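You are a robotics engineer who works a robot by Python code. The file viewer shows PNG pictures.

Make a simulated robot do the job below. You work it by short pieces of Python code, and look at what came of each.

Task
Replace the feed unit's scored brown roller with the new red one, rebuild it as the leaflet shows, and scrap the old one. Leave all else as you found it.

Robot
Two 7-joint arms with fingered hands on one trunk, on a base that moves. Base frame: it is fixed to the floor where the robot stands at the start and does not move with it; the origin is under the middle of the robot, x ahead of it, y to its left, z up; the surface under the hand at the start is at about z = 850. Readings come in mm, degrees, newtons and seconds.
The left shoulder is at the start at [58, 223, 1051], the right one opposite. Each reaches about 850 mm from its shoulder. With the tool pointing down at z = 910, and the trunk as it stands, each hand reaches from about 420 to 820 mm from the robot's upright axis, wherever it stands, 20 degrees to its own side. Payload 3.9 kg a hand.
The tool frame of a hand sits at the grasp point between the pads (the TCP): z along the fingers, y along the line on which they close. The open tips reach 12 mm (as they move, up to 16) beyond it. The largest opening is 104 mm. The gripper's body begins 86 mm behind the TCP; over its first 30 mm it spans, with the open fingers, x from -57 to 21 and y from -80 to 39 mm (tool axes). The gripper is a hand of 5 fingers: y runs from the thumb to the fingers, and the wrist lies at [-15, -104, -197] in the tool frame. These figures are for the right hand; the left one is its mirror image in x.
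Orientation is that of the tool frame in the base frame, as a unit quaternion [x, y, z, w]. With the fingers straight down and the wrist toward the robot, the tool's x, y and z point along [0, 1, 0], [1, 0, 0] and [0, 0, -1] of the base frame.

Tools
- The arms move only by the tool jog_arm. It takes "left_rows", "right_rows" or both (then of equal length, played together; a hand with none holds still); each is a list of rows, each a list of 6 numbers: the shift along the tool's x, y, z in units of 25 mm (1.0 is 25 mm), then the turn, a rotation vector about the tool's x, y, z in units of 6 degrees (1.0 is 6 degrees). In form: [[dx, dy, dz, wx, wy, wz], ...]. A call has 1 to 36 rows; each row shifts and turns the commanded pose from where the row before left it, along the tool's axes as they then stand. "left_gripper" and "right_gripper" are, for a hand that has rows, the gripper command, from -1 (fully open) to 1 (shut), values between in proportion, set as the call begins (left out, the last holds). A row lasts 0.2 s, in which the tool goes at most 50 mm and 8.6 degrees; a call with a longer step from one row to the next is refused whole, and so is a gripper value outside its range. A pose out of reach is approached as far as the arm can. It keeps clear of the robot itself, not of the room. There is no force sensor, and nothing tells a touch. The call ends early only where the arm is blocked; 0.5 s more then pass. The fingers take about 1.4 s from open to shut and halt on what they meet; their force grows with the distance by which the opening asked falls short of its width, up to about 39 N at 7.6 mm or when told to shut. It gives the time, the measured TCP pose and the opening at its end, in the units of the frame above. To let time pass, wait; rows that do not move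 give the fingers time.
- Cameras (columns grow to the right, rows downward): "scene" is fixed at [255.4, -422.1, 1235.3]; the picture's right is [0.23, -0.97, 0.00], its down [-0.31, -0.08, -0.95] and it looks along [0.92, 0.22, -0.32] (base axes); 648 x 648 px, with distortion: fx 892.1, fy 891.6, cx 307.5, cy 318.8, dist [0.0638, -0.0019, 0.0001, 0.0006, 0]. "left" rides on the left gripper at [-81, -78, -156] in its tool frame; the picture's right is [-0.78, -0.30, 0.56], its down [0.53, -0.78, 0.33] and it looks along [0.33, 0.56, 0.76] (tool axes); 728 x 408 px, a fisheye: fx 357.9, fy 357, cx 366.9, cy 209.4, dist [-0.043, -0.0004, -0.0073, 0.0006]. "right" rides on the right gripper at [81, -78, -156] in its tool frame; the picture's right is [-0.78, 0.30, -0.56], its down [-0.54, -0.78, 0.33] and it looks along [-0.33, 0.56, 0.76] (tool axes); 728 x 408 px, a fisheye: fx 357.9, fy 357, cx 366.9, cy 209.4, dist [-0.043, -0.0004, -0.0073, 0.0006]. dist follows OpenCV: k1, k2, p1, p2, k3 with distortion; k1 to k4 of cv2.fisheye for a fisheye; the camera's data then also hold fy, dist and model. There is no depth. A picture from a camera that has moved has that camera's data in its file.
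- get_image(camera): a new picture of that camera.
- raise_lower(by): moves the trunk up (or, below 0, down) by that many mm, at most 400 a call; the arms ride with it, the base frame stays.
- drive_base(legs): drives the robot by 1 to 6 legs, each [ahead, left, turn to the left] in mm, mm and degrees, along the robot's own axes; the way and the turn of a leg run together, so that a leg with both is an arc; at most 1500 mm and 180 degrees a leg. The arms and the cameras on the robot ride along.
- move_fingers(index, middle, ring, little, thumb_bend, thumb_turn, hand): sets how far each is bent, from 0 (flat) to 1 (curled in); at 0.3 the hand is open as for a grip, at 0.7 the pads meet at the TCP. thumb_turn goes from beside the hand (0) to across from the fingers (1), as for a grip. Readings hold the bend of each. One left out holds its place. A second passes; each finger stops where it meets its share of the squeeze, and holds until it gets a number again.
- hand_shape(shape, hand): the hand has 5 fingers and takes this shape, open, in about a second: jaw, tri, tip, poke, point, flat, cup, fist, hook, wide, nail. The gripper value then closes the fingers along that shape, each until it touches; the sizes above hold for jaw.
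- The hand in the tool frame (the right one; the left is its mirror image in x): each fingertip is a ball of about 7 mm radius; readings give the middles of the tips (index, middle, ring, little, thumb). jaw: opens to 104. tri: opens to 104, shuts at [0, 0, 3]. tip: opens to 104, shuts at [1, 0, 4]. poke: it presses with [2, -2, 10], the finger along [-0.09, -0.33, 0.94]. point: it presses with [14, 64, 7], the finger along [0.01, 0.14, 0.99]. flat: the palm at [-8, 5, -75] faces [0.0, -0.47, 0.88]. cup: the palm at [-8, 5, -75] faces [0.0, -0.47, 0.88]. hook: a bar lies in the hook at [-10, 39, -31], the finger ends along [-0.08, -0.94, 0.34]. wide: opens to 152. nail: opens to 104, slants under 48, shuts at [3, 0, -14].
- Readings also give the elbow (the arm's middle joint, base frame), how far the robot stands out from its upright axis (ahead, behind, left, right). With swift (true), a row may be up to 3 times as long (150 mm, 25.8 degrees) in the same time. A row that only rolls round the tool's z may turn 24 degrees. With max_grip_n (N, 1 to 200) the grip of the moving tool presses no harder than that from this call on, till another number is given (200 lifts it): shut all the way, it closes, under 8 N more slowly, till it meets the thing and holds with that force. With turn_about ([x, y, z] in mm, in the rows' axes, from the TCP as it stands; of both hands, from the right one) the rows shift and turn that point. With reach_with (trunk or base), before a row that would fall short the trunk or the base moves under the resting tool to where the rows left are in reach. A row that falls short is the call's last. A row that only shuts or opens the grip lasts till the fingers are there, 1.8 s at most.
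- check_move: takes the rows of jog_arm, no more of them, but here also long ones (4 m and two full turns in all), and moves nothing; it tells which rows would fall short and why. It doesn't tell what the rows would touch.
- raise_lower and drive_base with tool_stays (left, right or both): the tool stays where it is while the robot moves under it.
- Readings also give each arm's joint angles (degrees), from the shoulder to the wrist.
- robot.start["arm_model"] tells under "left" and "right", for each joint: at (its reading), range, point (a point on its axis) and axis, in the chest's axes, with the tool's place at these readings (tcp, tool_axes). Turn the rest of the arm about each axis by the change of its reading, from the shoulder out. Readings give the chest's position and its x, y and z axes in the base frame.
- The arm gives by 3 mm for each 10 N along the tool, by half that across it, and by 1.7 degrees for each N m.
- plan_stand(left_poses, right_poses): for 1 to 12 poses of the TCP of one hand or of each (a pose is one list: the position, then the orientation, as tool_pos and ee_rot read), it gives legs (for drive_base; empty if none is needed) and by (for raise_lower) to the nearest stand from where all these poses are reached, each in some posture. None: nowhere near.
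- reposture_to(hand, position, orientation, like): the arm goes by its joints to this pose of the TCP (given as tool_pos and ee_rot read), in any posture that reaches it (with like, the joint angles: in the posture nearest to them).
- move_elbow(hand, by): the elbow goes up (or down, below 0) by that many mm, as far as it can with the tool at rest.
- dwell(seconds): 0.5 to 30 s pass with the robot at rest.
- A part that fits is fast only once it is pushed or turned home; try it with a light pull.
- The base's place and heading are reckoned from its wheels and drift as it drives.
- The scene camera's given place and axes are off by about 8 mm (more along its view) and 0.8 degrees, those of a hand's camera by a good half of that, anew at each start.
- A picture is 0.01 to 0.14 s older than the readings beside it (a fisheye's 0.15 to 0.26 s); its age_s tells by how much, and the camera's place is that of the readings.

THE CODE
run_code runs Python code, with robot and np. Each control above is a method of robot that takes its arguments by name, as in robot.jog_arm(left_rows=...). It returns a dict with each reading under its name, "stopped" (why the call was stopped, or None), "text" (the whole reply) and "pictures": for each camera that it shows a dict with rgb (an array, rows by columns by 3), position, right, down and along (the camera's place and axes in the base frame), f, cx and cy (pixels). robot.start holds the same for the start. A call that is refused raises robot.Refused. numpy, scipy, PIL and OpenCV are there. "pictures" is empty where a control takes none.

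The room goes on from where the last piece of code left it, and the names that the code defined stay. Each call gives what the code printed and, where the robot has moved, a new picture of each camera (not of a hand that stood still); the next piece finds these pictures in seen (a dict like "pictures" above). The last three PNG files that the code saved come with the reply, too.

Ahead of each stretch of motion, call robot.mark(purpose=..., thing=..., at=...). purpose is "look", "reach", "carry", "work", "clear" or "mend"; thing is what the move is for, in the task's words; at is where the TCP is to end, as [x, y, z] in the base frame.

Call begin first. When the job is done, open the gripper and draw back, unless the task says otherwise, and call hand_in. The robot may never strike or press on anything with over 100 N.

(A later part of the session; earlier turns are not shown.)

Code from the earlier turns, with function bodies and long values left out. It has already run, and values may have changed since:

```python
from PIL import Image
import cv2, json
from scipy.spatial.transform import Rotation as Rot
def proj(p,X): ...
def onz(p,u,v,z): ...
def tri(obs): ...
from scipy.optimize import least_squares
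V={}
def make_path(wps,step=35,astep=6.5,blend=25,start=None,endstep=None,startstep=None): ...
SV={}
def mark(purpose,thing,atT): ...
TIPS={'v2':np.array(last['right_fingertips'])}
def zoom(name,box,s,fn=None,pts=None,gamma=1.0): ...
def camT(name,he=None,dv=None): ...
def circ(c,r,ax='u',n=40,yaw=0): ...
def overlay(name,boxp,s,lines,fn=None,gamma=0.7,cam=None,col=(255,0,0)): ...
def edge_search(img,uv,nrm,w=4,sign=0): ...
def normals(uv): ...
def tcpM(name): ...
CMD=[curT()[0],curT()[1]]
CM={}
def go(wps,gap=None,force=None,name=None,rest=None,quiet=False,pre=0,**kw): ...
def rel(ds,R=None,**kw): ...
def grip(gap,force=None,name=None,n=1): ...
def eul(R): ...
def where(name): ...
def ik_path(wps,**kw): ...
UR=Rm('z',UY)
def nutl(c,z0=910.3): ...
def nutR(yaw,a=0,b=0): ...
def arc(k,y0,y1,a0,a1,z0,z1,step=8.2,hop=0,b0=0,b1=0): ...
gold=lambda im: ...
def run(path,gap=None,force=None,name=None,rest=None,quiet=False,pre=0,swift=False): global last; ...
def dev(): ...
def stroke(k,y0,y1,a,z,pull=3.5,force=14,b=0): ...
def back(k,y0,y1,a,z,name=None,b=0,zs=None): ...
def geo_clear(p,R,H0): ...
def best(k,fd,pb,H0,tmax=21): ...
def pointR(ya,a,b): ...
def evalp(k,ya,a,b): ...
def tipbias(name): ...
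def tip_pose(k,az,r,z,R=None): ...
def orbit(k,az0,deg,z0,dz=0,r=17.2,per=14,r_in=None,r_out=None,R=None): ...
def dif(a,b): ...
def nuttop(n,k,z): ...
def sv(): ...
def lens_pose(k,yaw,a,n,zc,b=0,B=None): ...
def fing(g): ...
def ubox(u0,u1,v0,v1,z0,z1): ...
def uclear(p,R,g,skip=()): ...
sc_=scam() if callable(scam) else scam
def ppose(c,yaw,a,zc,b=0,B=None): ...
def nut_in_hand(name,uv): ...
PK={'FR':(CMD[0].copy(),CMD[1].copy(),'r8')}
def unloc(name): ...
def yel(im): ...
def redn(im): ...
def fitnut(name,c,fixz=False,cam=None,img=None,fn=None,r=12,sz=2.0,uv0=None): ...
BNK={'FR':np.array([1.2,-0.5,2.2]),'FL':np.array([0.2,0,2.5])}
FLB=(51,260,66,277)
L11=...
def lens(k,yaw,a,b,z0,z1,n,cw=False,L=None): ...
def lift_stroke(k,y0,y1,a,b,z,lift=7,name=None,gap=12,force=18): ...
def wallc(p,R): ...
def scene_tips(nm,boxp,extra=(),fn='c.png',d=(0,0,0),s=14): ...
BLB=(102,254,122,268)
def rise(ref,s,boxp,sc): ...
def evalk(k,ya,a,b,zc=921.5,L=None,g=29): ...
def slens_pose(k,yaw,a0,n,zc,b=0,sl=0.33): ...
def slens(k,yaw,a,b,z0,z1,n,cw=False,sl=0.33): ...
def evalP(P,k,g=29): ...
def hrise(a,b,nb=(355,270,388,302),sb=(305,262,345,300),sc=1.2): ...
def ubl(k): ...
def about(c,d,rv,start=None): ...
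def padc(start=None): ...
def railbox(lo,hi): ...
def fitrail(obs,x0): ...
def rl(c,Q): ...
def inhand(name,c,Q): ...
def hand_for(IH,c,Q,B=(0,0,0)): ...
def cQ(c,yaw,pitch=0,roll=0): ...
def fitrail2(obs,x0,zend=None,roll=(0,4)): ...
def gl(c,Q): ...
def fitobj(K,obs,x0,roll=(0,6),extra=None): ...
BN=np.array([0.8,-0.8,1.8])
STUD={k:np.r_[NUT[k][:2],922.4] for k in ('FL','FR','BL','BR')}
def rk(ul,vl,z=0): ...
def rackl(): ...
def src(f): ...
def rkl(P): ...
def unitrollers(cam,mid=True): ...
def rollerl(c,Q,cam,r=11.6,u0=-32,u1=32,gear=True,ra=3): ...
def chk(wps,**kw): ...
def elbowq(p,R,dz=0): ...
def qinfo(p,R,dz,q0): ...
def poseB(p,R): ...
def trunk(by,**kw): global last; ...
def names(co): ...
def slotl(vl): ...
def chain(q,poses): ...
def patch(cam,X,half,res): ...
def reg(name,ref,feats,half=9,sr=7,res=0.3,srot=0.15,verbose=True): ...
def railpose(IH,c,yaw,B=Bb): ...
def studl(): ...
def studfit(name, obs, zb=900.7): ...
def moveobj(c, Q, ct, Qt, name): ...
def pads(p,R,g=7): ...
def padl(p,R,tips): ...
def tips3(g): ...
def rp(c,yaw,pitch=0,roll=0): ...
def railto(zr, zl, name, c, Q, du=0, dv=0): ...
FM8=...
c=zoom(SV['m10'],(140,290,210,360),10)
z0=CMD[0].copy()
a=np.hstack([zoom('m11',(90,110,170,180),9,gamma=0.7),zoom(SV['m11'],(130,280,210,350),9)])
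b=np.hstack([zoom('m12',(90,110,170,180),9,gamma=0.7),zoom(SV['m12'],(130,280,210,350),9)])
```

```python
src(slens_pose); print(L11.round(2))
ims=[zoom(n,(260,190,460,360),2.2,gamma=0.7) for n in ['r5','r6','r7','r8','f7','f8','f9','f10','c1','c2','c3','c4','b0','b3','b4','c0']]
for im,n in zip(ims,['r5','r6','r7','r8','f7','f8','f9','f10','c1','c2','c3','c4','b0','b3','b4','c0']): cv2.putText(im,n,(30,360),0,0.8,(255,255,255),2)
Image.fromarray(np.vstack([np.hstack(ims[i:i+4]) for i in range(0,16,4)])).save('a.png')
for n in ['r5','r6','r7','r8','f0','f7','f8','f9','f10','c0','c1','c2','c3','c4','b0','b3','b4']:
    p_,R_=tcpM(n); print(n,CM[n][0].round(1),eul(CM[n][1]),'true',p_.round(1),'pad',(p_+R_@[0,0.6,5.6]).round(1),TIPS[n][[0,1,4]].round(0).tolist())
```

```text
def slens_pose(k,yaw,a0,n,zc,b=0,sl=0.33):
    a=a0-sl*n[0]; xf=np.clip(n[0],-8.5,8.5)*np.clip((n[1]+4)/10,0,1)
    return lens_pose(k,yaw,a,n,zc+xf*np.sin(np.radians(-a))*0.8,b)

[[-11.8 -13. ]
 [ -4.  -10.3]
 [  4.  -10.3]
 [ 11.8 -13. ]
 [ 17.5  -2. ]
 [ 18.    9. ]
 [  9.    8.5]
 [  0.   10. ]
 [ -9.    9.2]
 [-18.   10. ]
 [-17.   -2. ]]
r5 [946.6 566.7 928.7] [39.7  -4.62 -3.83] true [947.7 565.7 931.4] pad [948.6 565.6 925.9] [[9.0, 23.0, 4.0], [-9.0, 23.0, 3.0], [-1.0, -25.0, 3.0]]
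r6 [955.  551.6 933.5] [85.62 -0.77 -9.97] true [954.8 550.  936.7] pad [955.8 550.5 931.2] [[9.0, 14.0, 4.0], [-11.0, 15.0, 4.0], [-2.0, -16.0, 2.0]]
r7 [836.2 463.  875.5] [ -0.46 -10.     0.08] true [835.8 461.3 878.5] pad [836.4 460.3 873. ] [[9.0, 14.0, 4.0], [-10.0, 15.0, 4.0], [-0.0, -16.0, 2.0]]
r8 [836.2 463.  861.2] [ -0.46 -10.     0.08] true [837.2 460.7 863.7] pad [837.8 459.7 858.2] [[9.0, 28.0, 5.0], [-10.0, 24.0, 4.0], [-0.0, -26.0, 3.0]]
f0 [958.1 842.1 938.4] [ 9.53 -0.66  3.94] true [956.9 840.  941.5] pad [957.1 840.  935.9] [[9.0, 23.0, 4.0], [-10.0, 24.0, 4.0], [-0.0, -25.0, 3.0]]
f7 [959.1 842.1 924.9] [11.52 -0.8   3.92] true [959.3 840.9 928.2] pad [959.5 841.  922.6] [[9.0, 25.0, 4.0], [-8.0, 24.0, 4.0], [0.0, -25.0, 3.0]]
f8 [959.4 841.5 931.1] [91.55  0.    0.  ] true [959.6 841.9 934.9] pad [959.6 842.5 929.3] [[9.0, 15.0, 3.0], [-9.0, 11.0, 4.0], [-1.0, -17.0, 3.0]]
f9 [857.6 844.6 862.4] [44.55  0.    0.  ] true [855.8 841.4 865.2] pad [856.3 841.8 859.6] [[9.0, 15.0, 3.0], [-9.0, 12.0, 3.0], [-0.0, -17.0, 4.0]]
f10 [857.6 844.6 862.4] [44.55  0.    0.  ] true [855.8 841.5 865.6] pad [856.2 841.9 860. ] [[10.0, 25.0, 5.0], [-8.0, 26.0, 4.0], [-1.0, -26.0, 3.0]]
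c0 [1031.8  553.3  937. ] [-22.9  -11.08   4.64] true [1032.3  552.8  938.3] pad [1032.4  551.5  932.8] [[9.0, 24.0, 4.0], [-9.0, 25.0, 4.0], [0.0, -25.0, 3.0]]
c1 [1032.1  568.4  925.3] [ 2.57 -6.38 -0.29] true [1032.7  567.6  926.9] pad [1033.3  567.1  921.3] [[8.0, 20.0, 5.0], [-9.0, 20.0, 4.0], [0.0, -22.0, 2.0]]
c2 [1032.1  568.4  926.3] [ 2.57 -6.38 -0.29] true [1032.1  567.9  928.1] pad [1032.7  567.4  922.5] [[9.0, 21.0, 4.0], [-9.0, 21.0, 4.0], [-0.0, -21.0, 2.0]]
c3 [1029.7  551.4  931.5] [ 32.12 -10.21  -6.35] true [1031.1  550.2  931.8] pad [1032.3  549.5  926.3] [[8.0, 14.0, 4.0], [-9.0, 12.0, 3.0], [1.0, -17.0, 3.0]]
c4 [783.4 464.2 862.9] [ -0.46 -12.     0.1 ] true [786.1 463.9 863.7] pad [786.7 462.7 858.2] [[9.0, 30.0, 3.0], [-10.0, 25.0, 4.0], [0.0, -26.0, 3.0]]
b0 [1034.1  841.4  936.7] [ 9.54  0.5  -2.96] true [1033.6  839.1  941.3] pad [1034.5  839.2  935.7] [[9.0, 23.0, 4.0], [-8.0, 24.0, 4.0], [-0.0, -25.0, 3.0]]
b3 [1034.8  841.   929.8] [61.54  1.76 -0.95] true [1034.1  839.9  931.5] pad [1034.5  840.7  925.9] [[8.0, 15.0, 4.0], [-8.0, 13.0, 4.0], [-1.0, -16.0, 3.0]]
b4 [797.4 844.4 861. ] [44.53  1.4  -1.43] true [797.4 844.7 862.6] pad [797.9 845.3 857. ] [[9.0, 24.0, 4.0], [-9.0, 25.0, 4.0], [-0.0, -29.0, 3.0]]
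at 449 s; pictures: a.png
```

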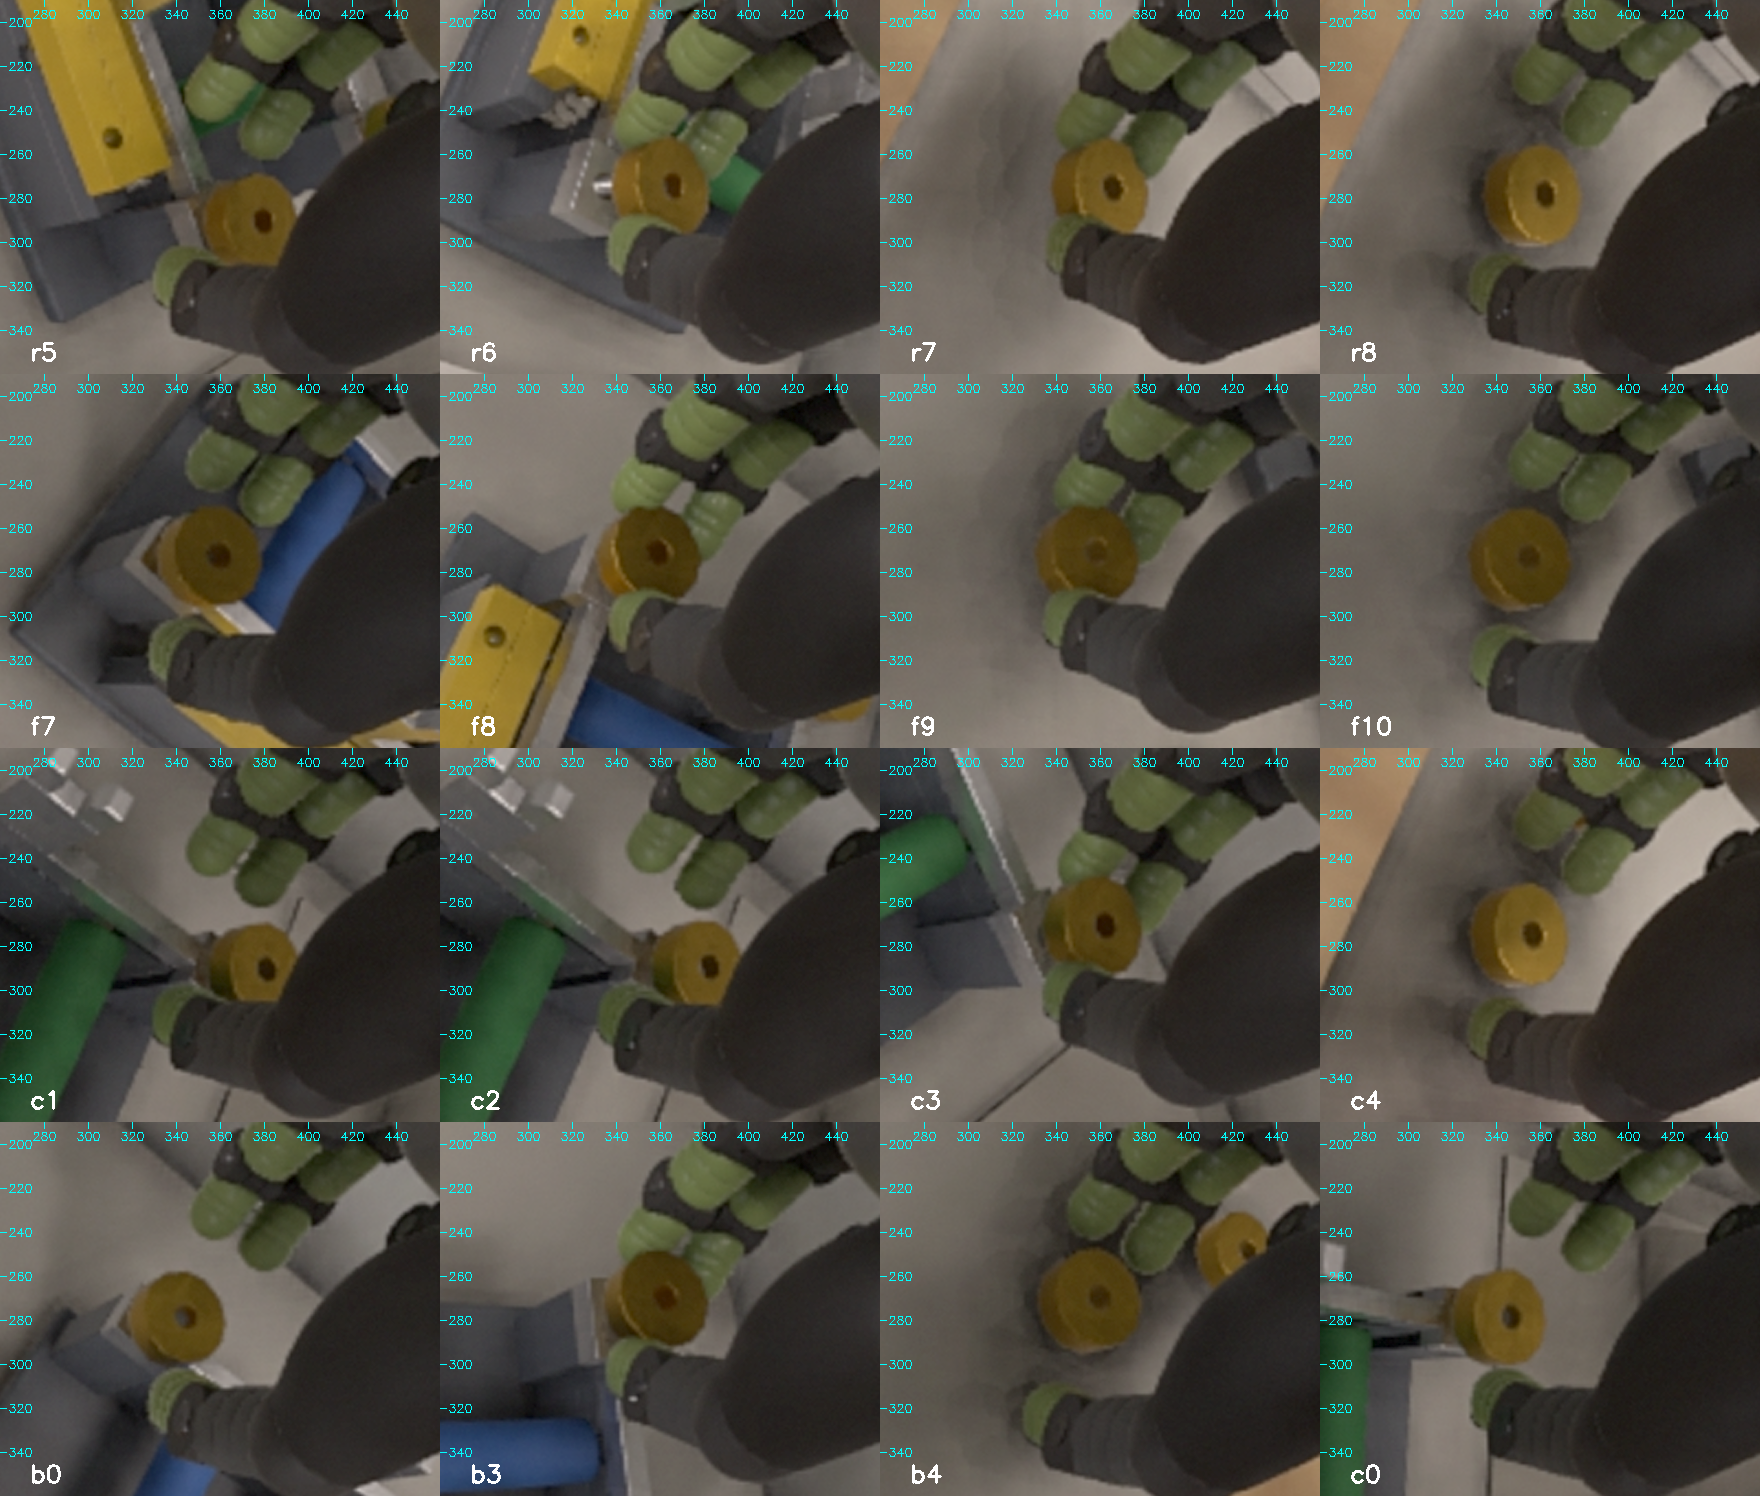

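```python
cN1=onz(sc_,132,438,864.6); cN2=onz(sc_,77,453,864.6); print(cN1,cN2)
cN1=fitnut('m0',np.r_[cN1[:2],864.6],fixz=True,uv0=(420,370)); 
BN=np.array([1.0,-2.5,2.0])
pN,RN_=ppose(cN1,0,-10,860.0)
W=[(CMD[0]+[0,0,50],None),(np.array([900,600,975.]),RN_),(pN+[0,5,75],RN_),(pN+[0,0,20],RN_)]
ik_path(W,step=38); chk(W,step=38)
Image.fromarray(np.hstack([zoom(SV['r6'],(100,200,260,380),4),zoom(SV['r5'],(100,200,260,380),4)])).save('a.png')
```

```text
[833.97 454.41 864.6 ] [782.3  459.87 864.6 ]
m0 nut top at [836.23 459.77 864.6 ] n 70 mad 0.09
12 rows; leaflet 64 wall 102 ikerr 0.0 end q [ 23. 106. -60. 129.  36. -67. 106.] elbow [ 698.  249. 1269.]
12 every row is in reach
right fingertips at the last pose, as now bent (base frame): [[965.0, -102.0, 880.0], [956.0, -116.0, 883.0], [935.0, -109.0, 945.0], [928.0, -118.0, 953.0], [937.0, -93.0, 883.0]]
at 449 s; pictures: scene, a.png
```

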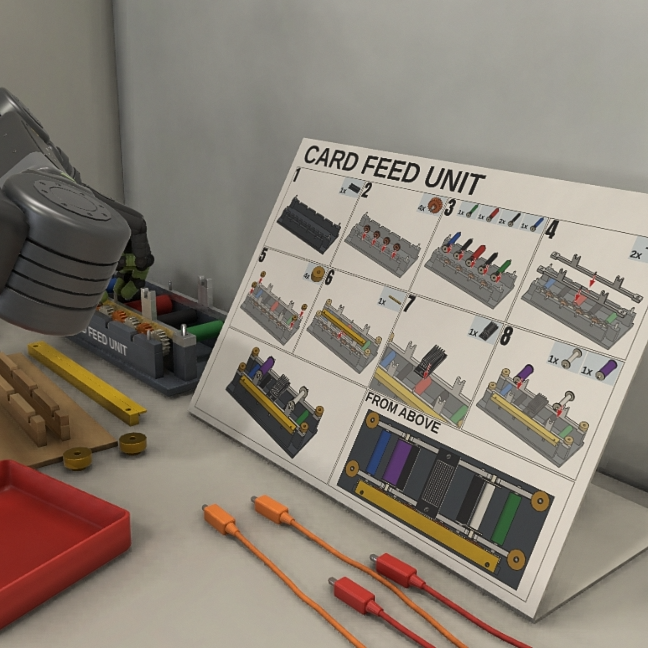

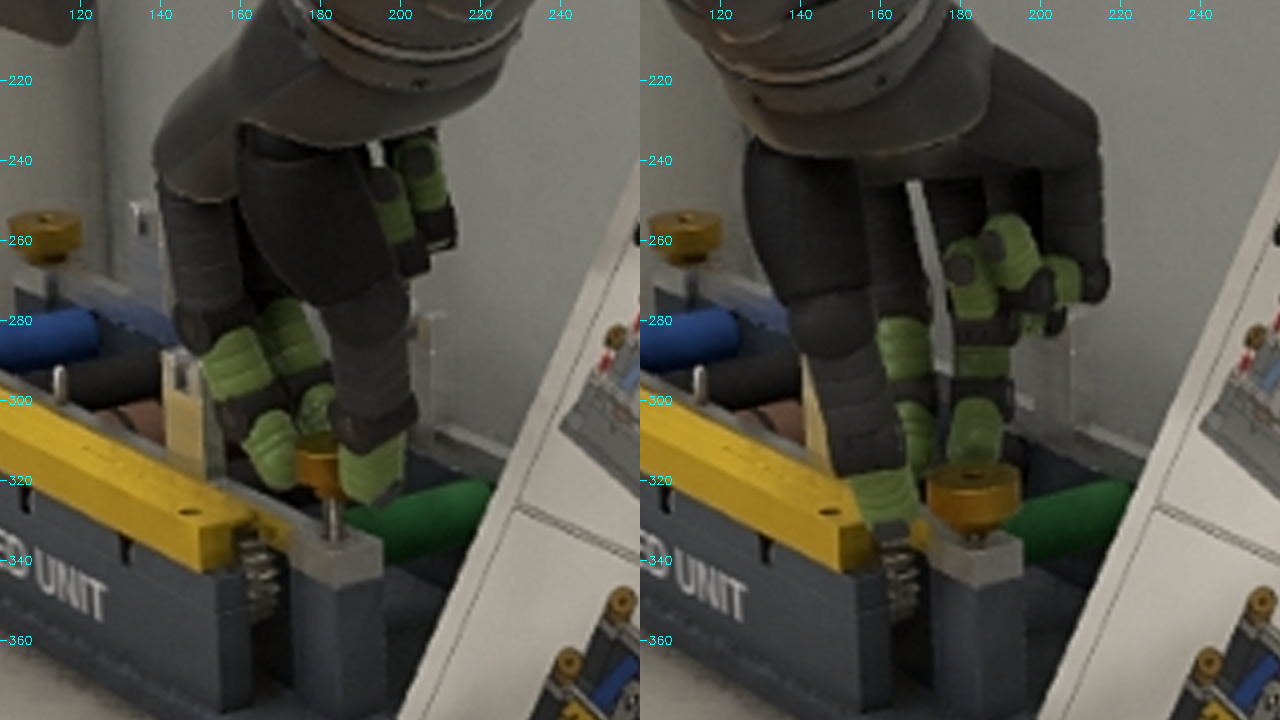

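```python
pN,RN_=ppose(cN1,40,-10,860.0)
W=[(CMD[0]+[0,0,50],None),(np.array([900,600,975.]),nutR(20,-6)),(pN+[0,5,75],RN_),(pN+[0,0,19],RN_)]
ik_path(W,step=38); r_chk=chk(W,step=38)
path=make_path(W,start=CMD,step=38,endstep=6)
if 'every row' in r_chk['text']:
    run(path[:3],quiet=True)
    mark('reach','thumb nut',pN)
    run(path[3:],gap=33,name='q0',rest=3)
    p,R=where('q0')
    cN1=fitnut('q0',cN1,fixz=True,fn='a.png')
    overlay(SV['q0'],(60,370,200,480),8,nutl(cN1,850)+padl(p,R,tips3(33)),'b.png',cam=sc_)
```

```text
13 rows; leaflet 73 wall 102 ikerr 0.0 end q [ 40. 114. -83. 127.  22. -31.  77.] elbow [ 656.  212. 1291.]
13 every row is in reach
right fingertips at the last pose, as now bent (base frame): [[961.0, -92.0, 879.0], [964.0, -109.0, 882.0], [943.0, -117.0, 944.0], [943.0, -128.0, 952.0], [934.0, -103.0, 881.0]]
t 453.1 TCP [835.55 460.23 886.5 ] yaw/roll/pitch [40.36 -7.33 -6.58] gap 33.4 stopped None
  q [38.0, 115.4, -81.7, 126.7, 20.3, -29.3, 79.0] elbow [ 655.77  217.03 1301.3 ] chest [ 244.07  546.41 1199.7 ]
  tips [[8.9, 22.5, 4.2], [-7.9, 23.5, 3.5], [-24.9, -7.1, -57.0], [-37.2, -7.9, -61.9], [-0.1, -23.2, 4.0]] [0.58, 0.57, 0.95, 0.96, 0.58, 1.0]
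  read-cmd [ 1.41 -2.4   3.99] [ 0.31 -0.12  0.42]
q0 true [835.55 460.23 886.5 ] [40.36 -7.33 -6.58] true-cmd [ 1.41 -2.4   3.99] [ 0.31 -0.12  0.42]
q0 nut top at [836.72 458.42 864.6 ] n 70 mad 0.09
at 453 s; pictures: scene, right, a.png, b.png
```

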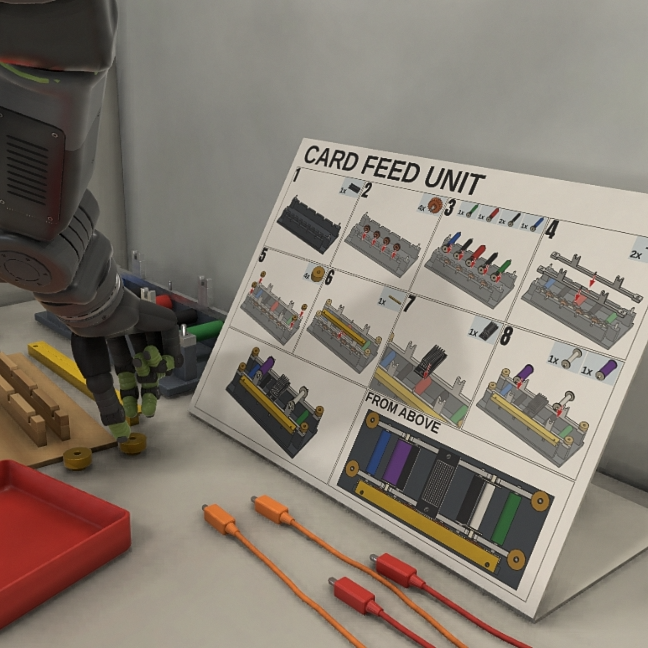

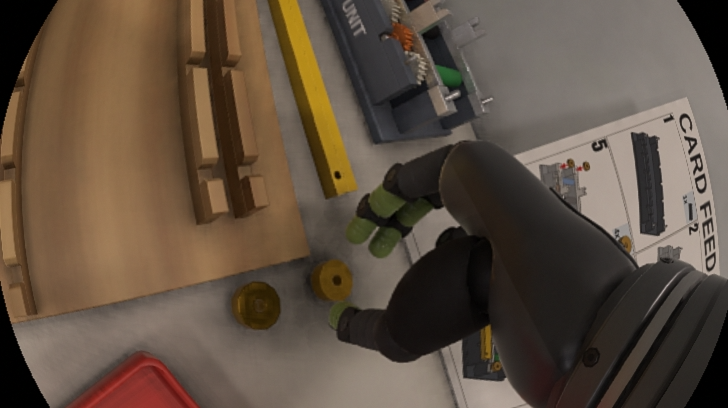

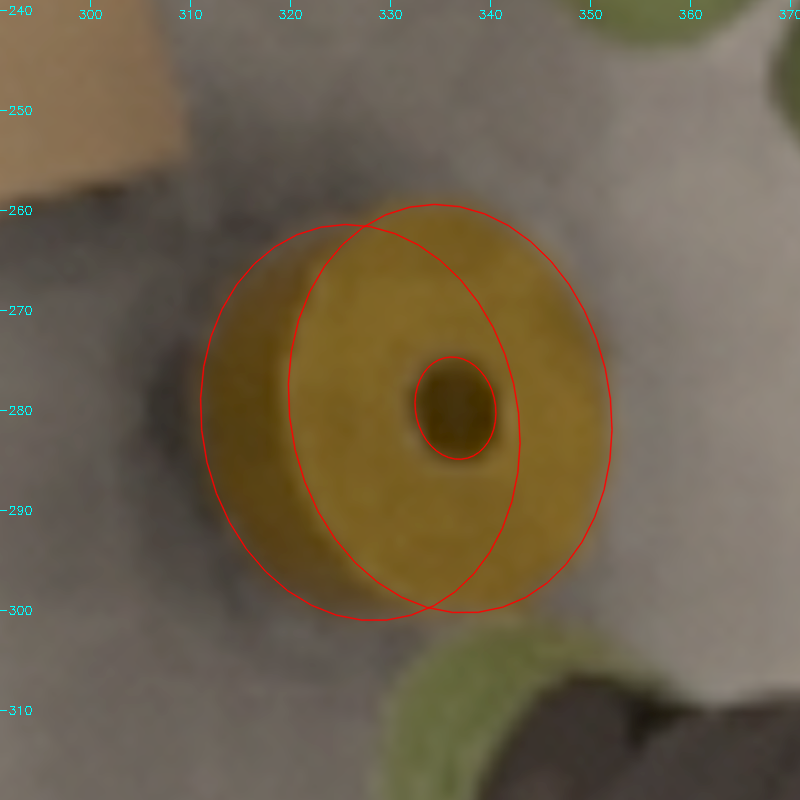

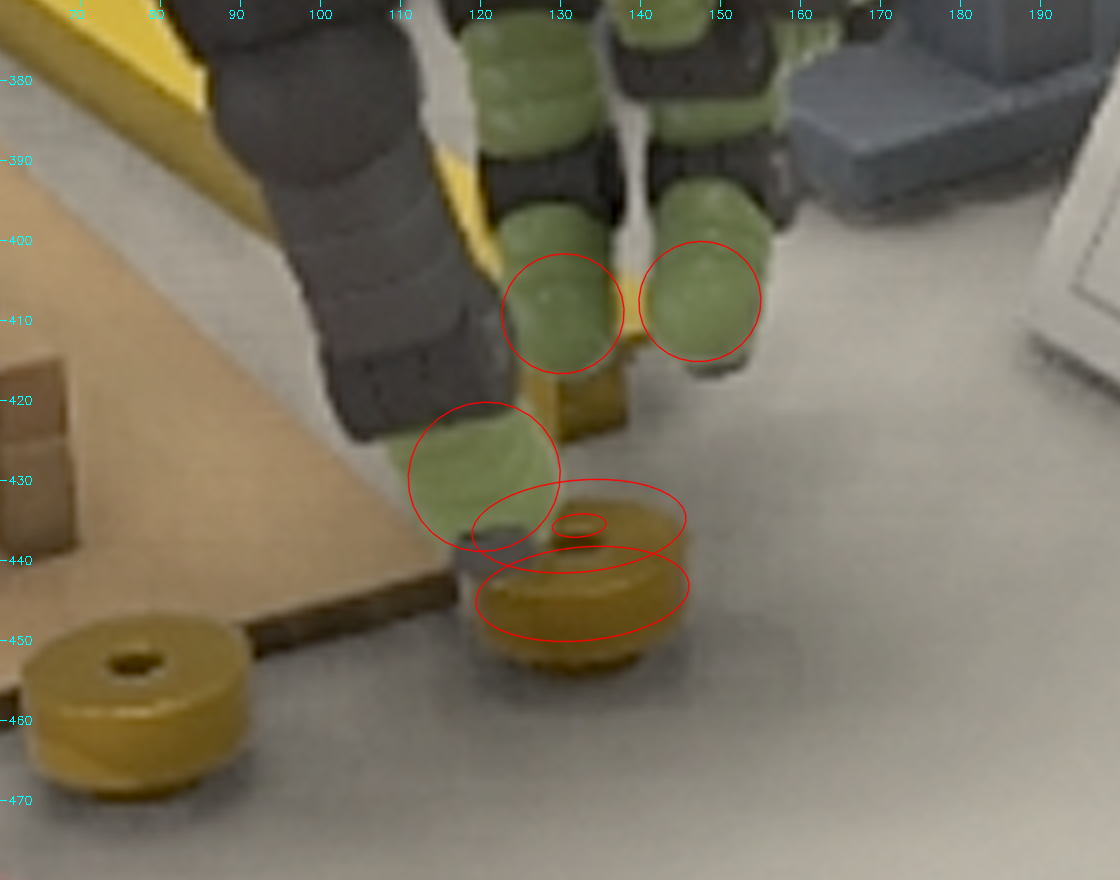

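```python
X,res=tri([(camT('q0'),336.6,279.8),(sc_,132,438)]); print(X,res)
X[2]+=0.5
X=onz(camT('q0'),336.6,279.8,X[2]); print(X)
def nutpad(top,R): # where the TCP must be for the pads to sit at the head's middle
    return np.array([top[0],top[1],top[2]-4.3])-R@[0,-0.3,5.2]
p,R=tcpM('q0'); d=nutpad(X,R)-p; print(d)
rel([[d[0],d[1],-8],d],step=11,endstep=3,blend=4,rest=1,quiet=True)
grip(12,18,name='q1')
mark('carry','thumb nut',STUD['FR'])
z0=CMD[0].copy()
run([(z0+[0,0,dz],CMD[1]) for dz in (2,7,15,26)],name='q2')
Image.fromarray(np.hstack([zoom('q1',(310,220,410,320),7,gamma=0.7),zoom('q2',(310,220,410,320),7,gamma=0.7)])).save('a.png')
Image.fromarray(np.hstack([zoom(SV['q1'],(100,390,170,465),10),zoom(SV['q2'],(100,390,170,465),10)])).save('b.png')
```

```text
[836.88 458.26 862.98] [array([-1.5,  0.4]), array([ 0.7, -0.8])]
[837.65 458.17 863.48]
[  1.74  -1.21 -22.19]
t 455.5 TCP [839.62 459.29 864.3 ] yaw/roll/pitch [40.29 -7.03 -6.85] gap 16.7 stopped None
  q [40.8, 112.5, -86.8, 124.2, 14.5, -29.1, 82.4] elbow [ 662.59  218.61 1283.2 ] chest [ 243.68  547.49 1199.  ]
  tips [[8.7, 18.0, 4.8], [-8.7, 12.0, 2.8], [-25.1, -6.3, -58.2], [-37.1, -7.9, -64.1], [0.2, -14.3, 2.2]] [0.61, 0.67, 0.97, 0.98, 0.63, 1.0]
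  read-cmd [ 3.74 -2.14  3.98] [ 0.62 -0.41  0.38]
t 457.2 TCP [837.27 456.55 889.1 ] yaw/roll/pitch [40.36 -7.33 -6.58] gap 14.4 stopped None
  q [37.5, 116.3, -81.3, 126.5, 20.9, -28.2, 78.5] elbow [ 655.28  220.35 1303.7 ] chest [ 243.98  546.72 1199.2 ]
  tips [[9.4, 17.0, 4.2], [-10.2, 11.1, 2.9], [-25.4, -4.2, -65.6], [-37.4, -5.1, -71.2], [-0.1, -14.9, 3.0]] [0.62, 0.68, 1.0, 1.0, 0.64, 1.0]
  read-cmd [ 1.39 -4.88  2.78] [ 0.31 -0.12  0.42]
at 457 s; pictures: scene, right, a.png, b.png
```

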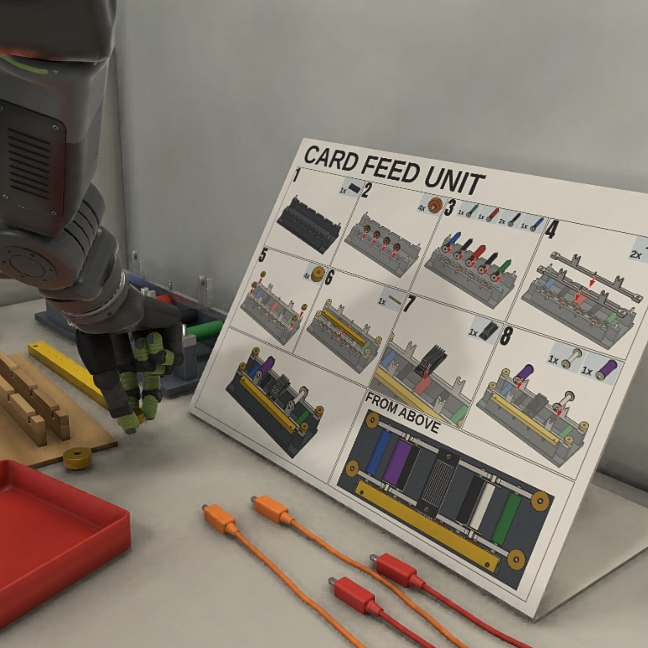

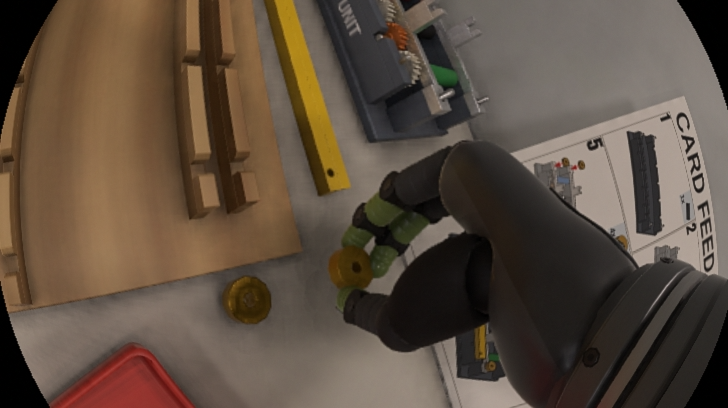

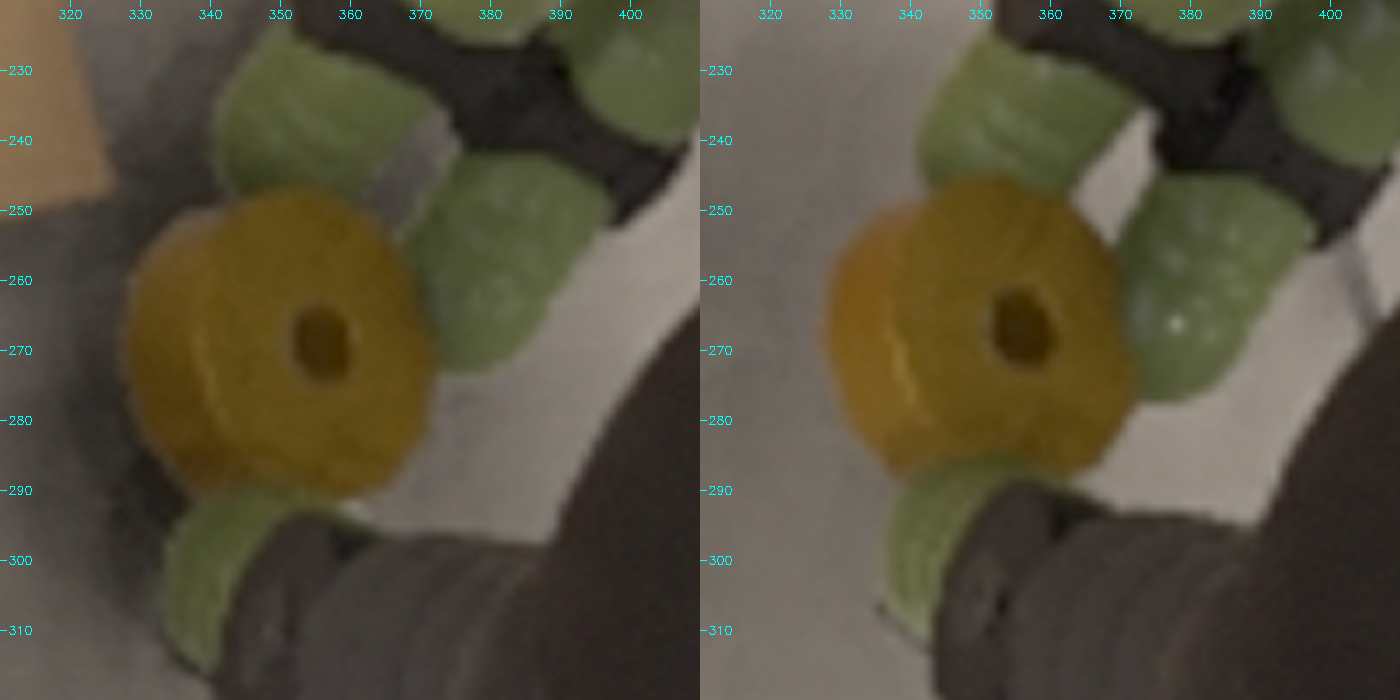

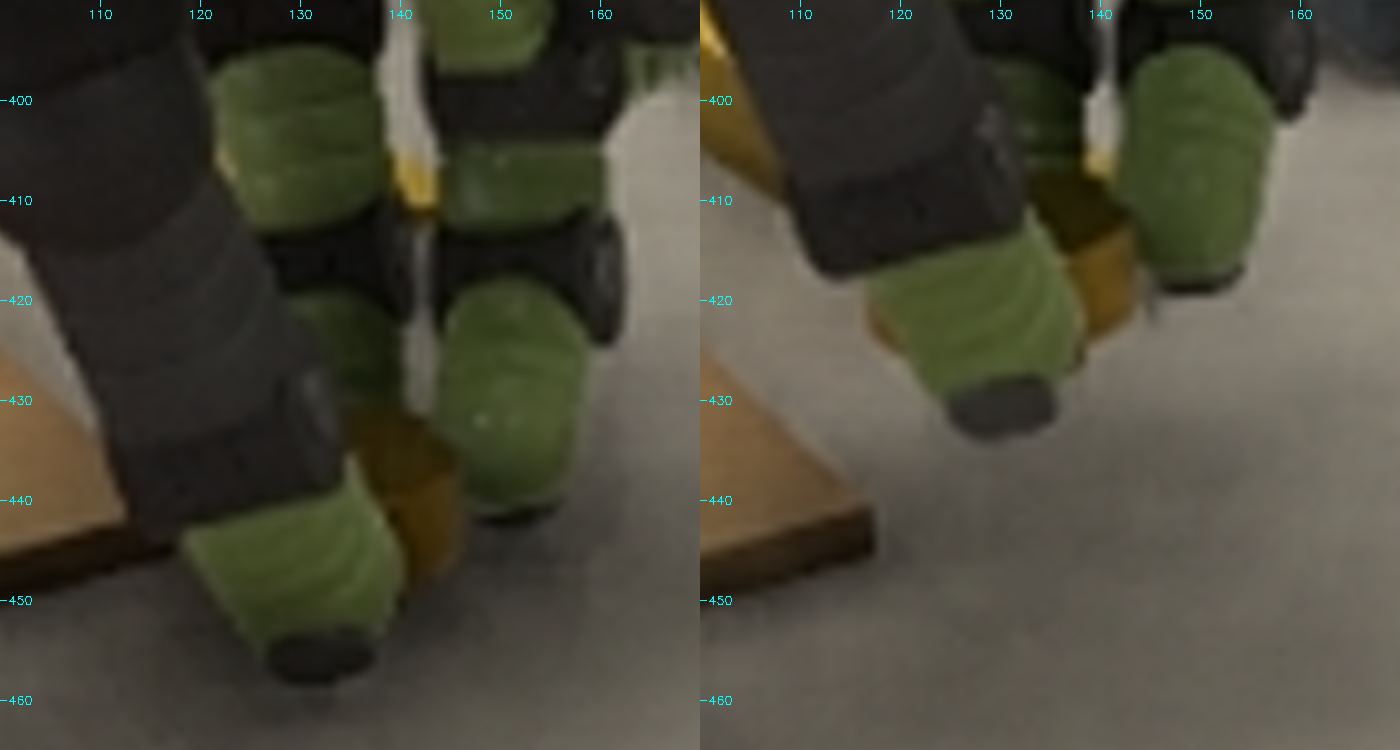

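```python
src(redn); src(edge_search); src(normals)
def nutQ(t): return Rot.from_rotvec(np.radians([t[0],t[1],0])).as_matrix()
def nutlines(c,Q): return [circ([0,0,z],r_0,'z')@Q.T+c for z,r_0 in ((0,12),(-8.6,12),(0,3),(-14.6,5.5))]
def fitnut5(name,uv0,c0,sz=1.2,st=6,fn=None,hole=True):
    cam=camT(name); img=V[name][0]['rgb']; c=onz(cam,*uv0,c0[2]); z0=c0[2]; t=np.zeros(2)
    f_=img.astype(np.float32); ch=cv2.GaussianBlur(redn(img),(0,0),0.5)[...,None]; g=cv2.GaussianBlur(f_.sum(2)/3,(0,0),0.4)[...,None]
    for it in range(5):
        Q=nutQ(t); L0=circ([0,0,0],12,'z',72)[:-1]; dirn=Q.T@(c-cam['position']); dirn=dirn[:2]/np.linalg.norm(dirn[:2]); cs=(L0[:,:2]@dirn)/12
        Lo=np.where((cs>0)[:,None],L0,L0-[0,0,8.6]); W_=lambda L_,c_0,Q_: L_@Q_.T+c_0
        uv=proj(cam,W_(Lo,c,Q)); n=np.where((cs>0)[:,None],normals(proj(cam,W_(L0,c,Q))),normals(proj(cam,W_(L0-[0,0,8.6],c,Q))))
        e,s=edge_search(ch,uv,n,2.5 if it==0 else 1.5); ok=(s>0.45*np.percentile(s,80))&(np.abs(cs)>0.12)
        Lh=circ([0,0,0],2.9,'z',24)[:-1]; uh=proj(cam,W_(Lh,c,Q)); nh=normals(uh); eh,sh_=edge_search(g,uh,nh,1.5)
        def f(x):
            Q_=nutQ(x[3:5]); r=[((proj(cam,W_(Lo,x[:3],Q_))-e)*n).sum(1)[ok]]
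            if hole: r.append(((proj(cam,W_(Lh*x[5],x[:3],Q_))-eh)*nh).sum(1))
            return np.concatenate(r+[[(x[2]-z0)/sz*0.4*3],x[3:5]/st*0.4,[(x[5]-1)*2]])
        sol=least_squares(f,np.r_[c,t,1],loss='cauchy',f_scale=0.4); c=sol.x[:3]; t=sol.x[3:5]
    print(name,'nut top',c.round(2),'tilt about u,v',t.round(1),'n',ok.sum(),'mad',np.median(np.abs(f(sol.x))).round(2),'hole',sol.x[5].round(2))
    if fn:
        u=proj(cam,c)[0]; overlay(name,(int(u[0])-45,int(u[1])-40,int(u[0])+35,int(u[1])+40),10,nutlines(c,nutQ(t)),fn,cam=cam)
    return c,nutQ(t)
_=fitnut5('q0',(336.6,279.8),[0,0,863.5])
_=fitnut5('q1',(356,269),[0,0,863.5])
p,R=tcpM('q2'); cq,Qq=fitnut5('q2',(356.3,266.8),[0,0,p[2]-0.8],fn='a.png')
print(inhand('q2',cq,Qq)[0])
overlay(SV['q2'],(100,390,170,450),14,nutlines(cq,Qq),'b.png',cam=sc_)
```

```text
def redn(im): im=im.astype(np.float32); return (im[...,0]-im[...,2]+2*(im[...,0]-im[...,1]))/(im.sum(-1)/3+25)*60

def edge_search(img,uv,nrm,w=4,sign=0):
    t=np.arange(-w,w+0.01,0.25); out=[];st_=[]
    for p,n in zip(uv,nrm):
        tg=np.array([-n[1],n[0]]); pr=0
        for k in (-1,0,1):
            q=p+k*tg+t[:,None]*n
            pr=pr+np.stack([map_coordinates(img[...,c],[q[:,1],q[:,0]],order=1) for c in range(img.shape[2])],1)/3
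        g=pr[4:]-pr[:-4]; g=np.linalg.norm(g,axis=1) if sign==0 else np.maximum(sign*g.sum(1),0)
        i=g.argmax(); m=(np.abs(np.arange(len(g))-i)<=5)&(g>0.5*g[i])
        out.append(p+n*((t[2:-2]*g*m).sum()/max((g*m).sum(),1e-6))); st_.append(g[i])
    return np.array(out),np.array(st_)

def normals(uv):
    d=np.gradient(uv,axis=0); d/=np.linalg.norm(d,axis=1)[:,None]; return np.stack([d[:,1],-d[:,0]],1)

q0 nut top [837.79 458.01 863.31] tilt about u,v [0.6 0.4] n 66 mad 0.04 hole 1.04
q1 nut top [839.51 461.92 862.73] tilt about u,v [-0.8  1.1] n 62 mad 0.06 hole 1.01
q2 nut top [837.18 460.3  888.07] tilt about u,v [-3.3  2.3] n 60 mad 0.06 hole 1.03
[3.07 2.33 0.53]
at 457 s; pictures: a.png, b.png
```

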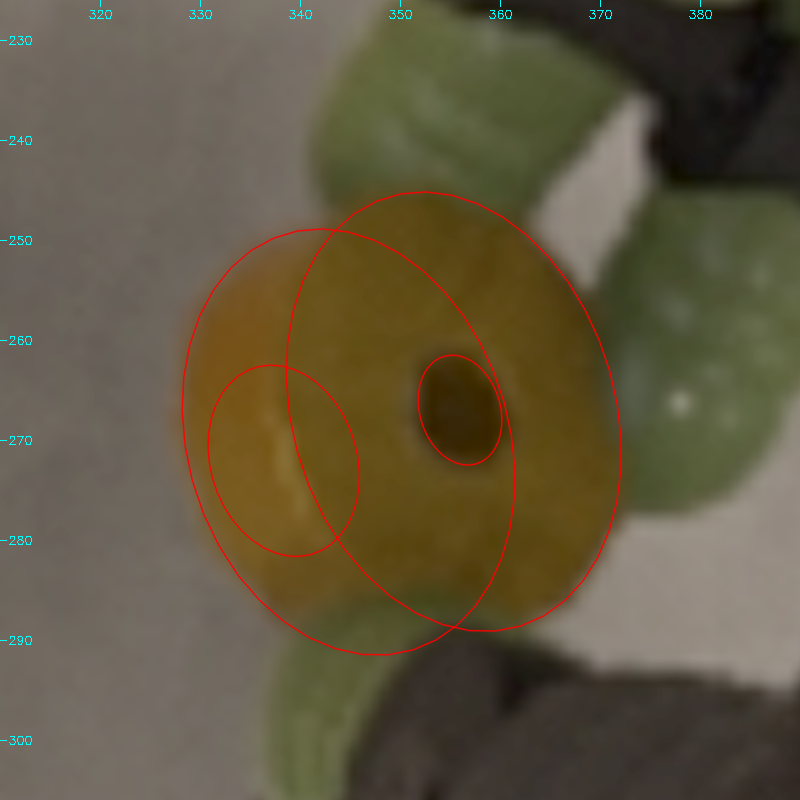

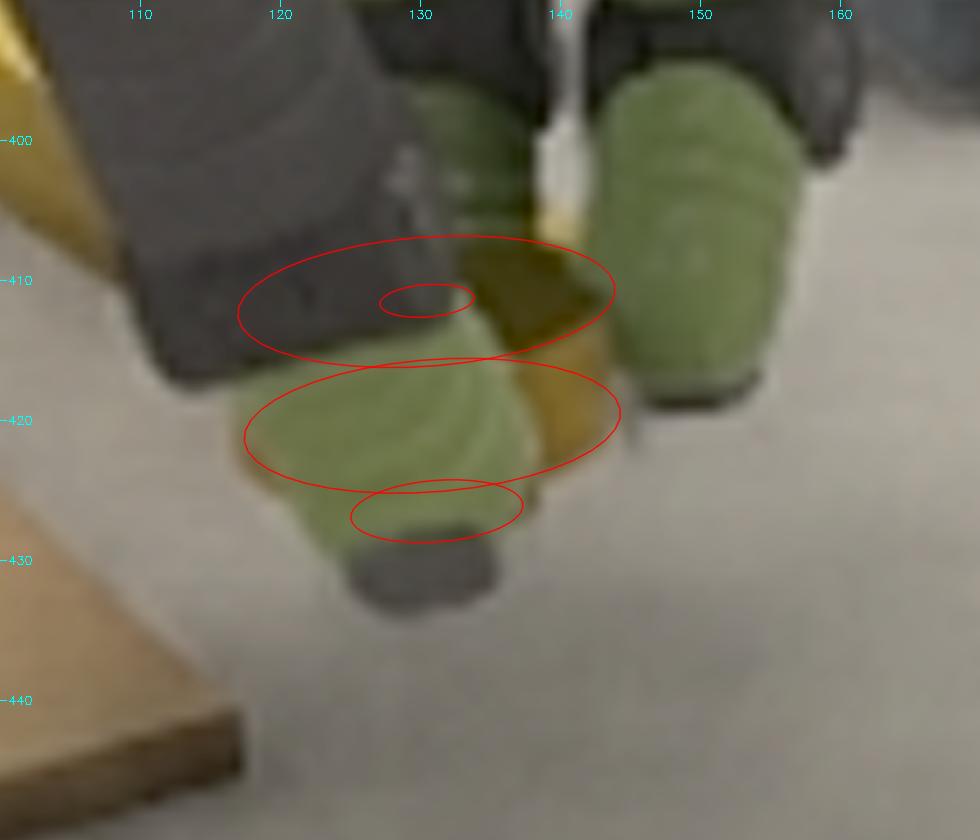

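```python
def upright(name,c,Q):
    # in-hand position of the nut's top centre and of its axis
    p_,R_=tcpM(name); return R_.T@(c-p_),R_.T@Q[:,2]
def nuthand(IH,top,yaw,a,b=0,B=None,R0=None):
    R0=nutR(yaw,a,b) if R0 is None else R0; ax=R0@IH[1]; v=np.cross(ax,[0,0,1]); s=np.linalg.norm(v)
    R_=Rot.from_rotvec(v/max(s,1e-9)*np.arcsin(s)).as_matrix()@R0
    return np.array(top,float)-R_@IH[0]-(BN if B is None else B),R_
IH=upright('q2',cq,Qq)
BN=np.array([1.2,-2.8,2.8])
S_=STUD['FR']
W=[nuthand(IH,np.r_[cq[:2]+[8,8],935],50,-10),nuthand(IH,np.r_[S_[:2]-[25,12],962],80,-10),nuthand(IH,np.r_[S_[:2],955],84,-10),nuthand(IH,np.r_[S_[:2],942],84,-10)]
print(eul(W[-1][1])); ik_path(W,step=28); r_chk=chk(W,step=28)
print(uclear(*nuthand(IH,np.r_[S_[:2],927.5],84,-10,B=np.zeros(3)),16,('studFR',))[:2])
```

```text
[82.94  3.08 -9.17]
10 rows; leaflet 34 wall 102 ikerr 0.0 end q [-18. 116. -30.  86.  13.  29.  74.] elbow [ 725.  324. 1322.]
10 every row is in reach
right fingertips at the last pose, as now bent (base frame): [[1107.0, -80.0, 938.0], [1117.0, -97.0, 942.0], [1107.0, -115.0, 1011.0], [1115.0, -124.0, 1018.0], [1093.0, -110.0, 938.0]]
(np.float64(13.7), 'fwall')
at 457 s; pictures: scene
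```

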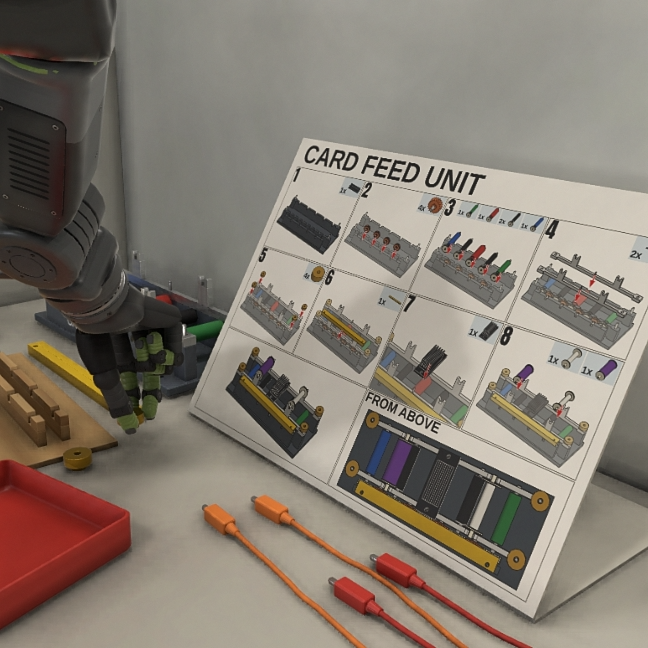

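```python
go(W,step=28,endstep=4,name='q3',rest=3)
p,R=where('q3'); c0=p+R@IH[0]; print(c0)
cq,Qq=fitnut5('q3',proj(camT('q3'),c0)[0],c0)
def studl1(k): return [circ(np.r_[STUD[k][:2],z],2.5,'z') for z in (910.3,922.4)]+[circ(np.r_[STUD[k][:2],910.3],3.5,'z')]
def blockl(k): 
    return [np.array([np.r_[STUD[k][:2],910.3]+UR@[a,b,0] for a,b in ((-7.5,-10.7),(7.5,-10.7),(7.5,10.7),(-7.5,10.7),(-7.5,-10.7))])]
overlay('q3',(280,225,400,325),10,nutlines(cq,Qq)[:3]+studl1('FR')+blockl('FR'),'a.png')
overlay(SV['q3'],(150,280,220,350),14,nutlines(cq,Qq)+studl1('FR'),'b.png',cam=sc_)
```

```text
t 460.0 TCP [959.68 549.02 942.  ] yaw/roll/pitch [82.91  3.1  -9.16] gap 15.0 stopped None
  q [-17.0, 117.3, -31.4, 86.2, 15.4, 29.8, 71.5] elbow [ 726.   331.5 1326.9] chest [ 244.51  546.48 1198.4 ]
  tips [[9.4, 17.0, 4.2], [-7.7, 10.6, 3.5], [-25.4, -4.2, -65.6], [-37.4, -5.1, -71.2], [-0.2, -14.8, 2.3]] [0.62, 0.68, 1.0, 1.0, 0.64, 1.0]
  read-cmd [ 0.96 -3.17  1.98] [ 0.02  0.01 -0.03]
q3 true [959.68 549.02 942.  ] [82.91  3.1  -9.16] true-cmd [ 0.96 -3.17  1.98] [ 0.02  0.01 -0.03]
[957.02 551.74 941.18]
q3 nut top [956.15 551.64 941.25] tilt about u,v [-0.8 -3.6] n 58 mad 0.1 hole 1.02
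at 460 s; pictures: scene, right, a.png, b.png
```

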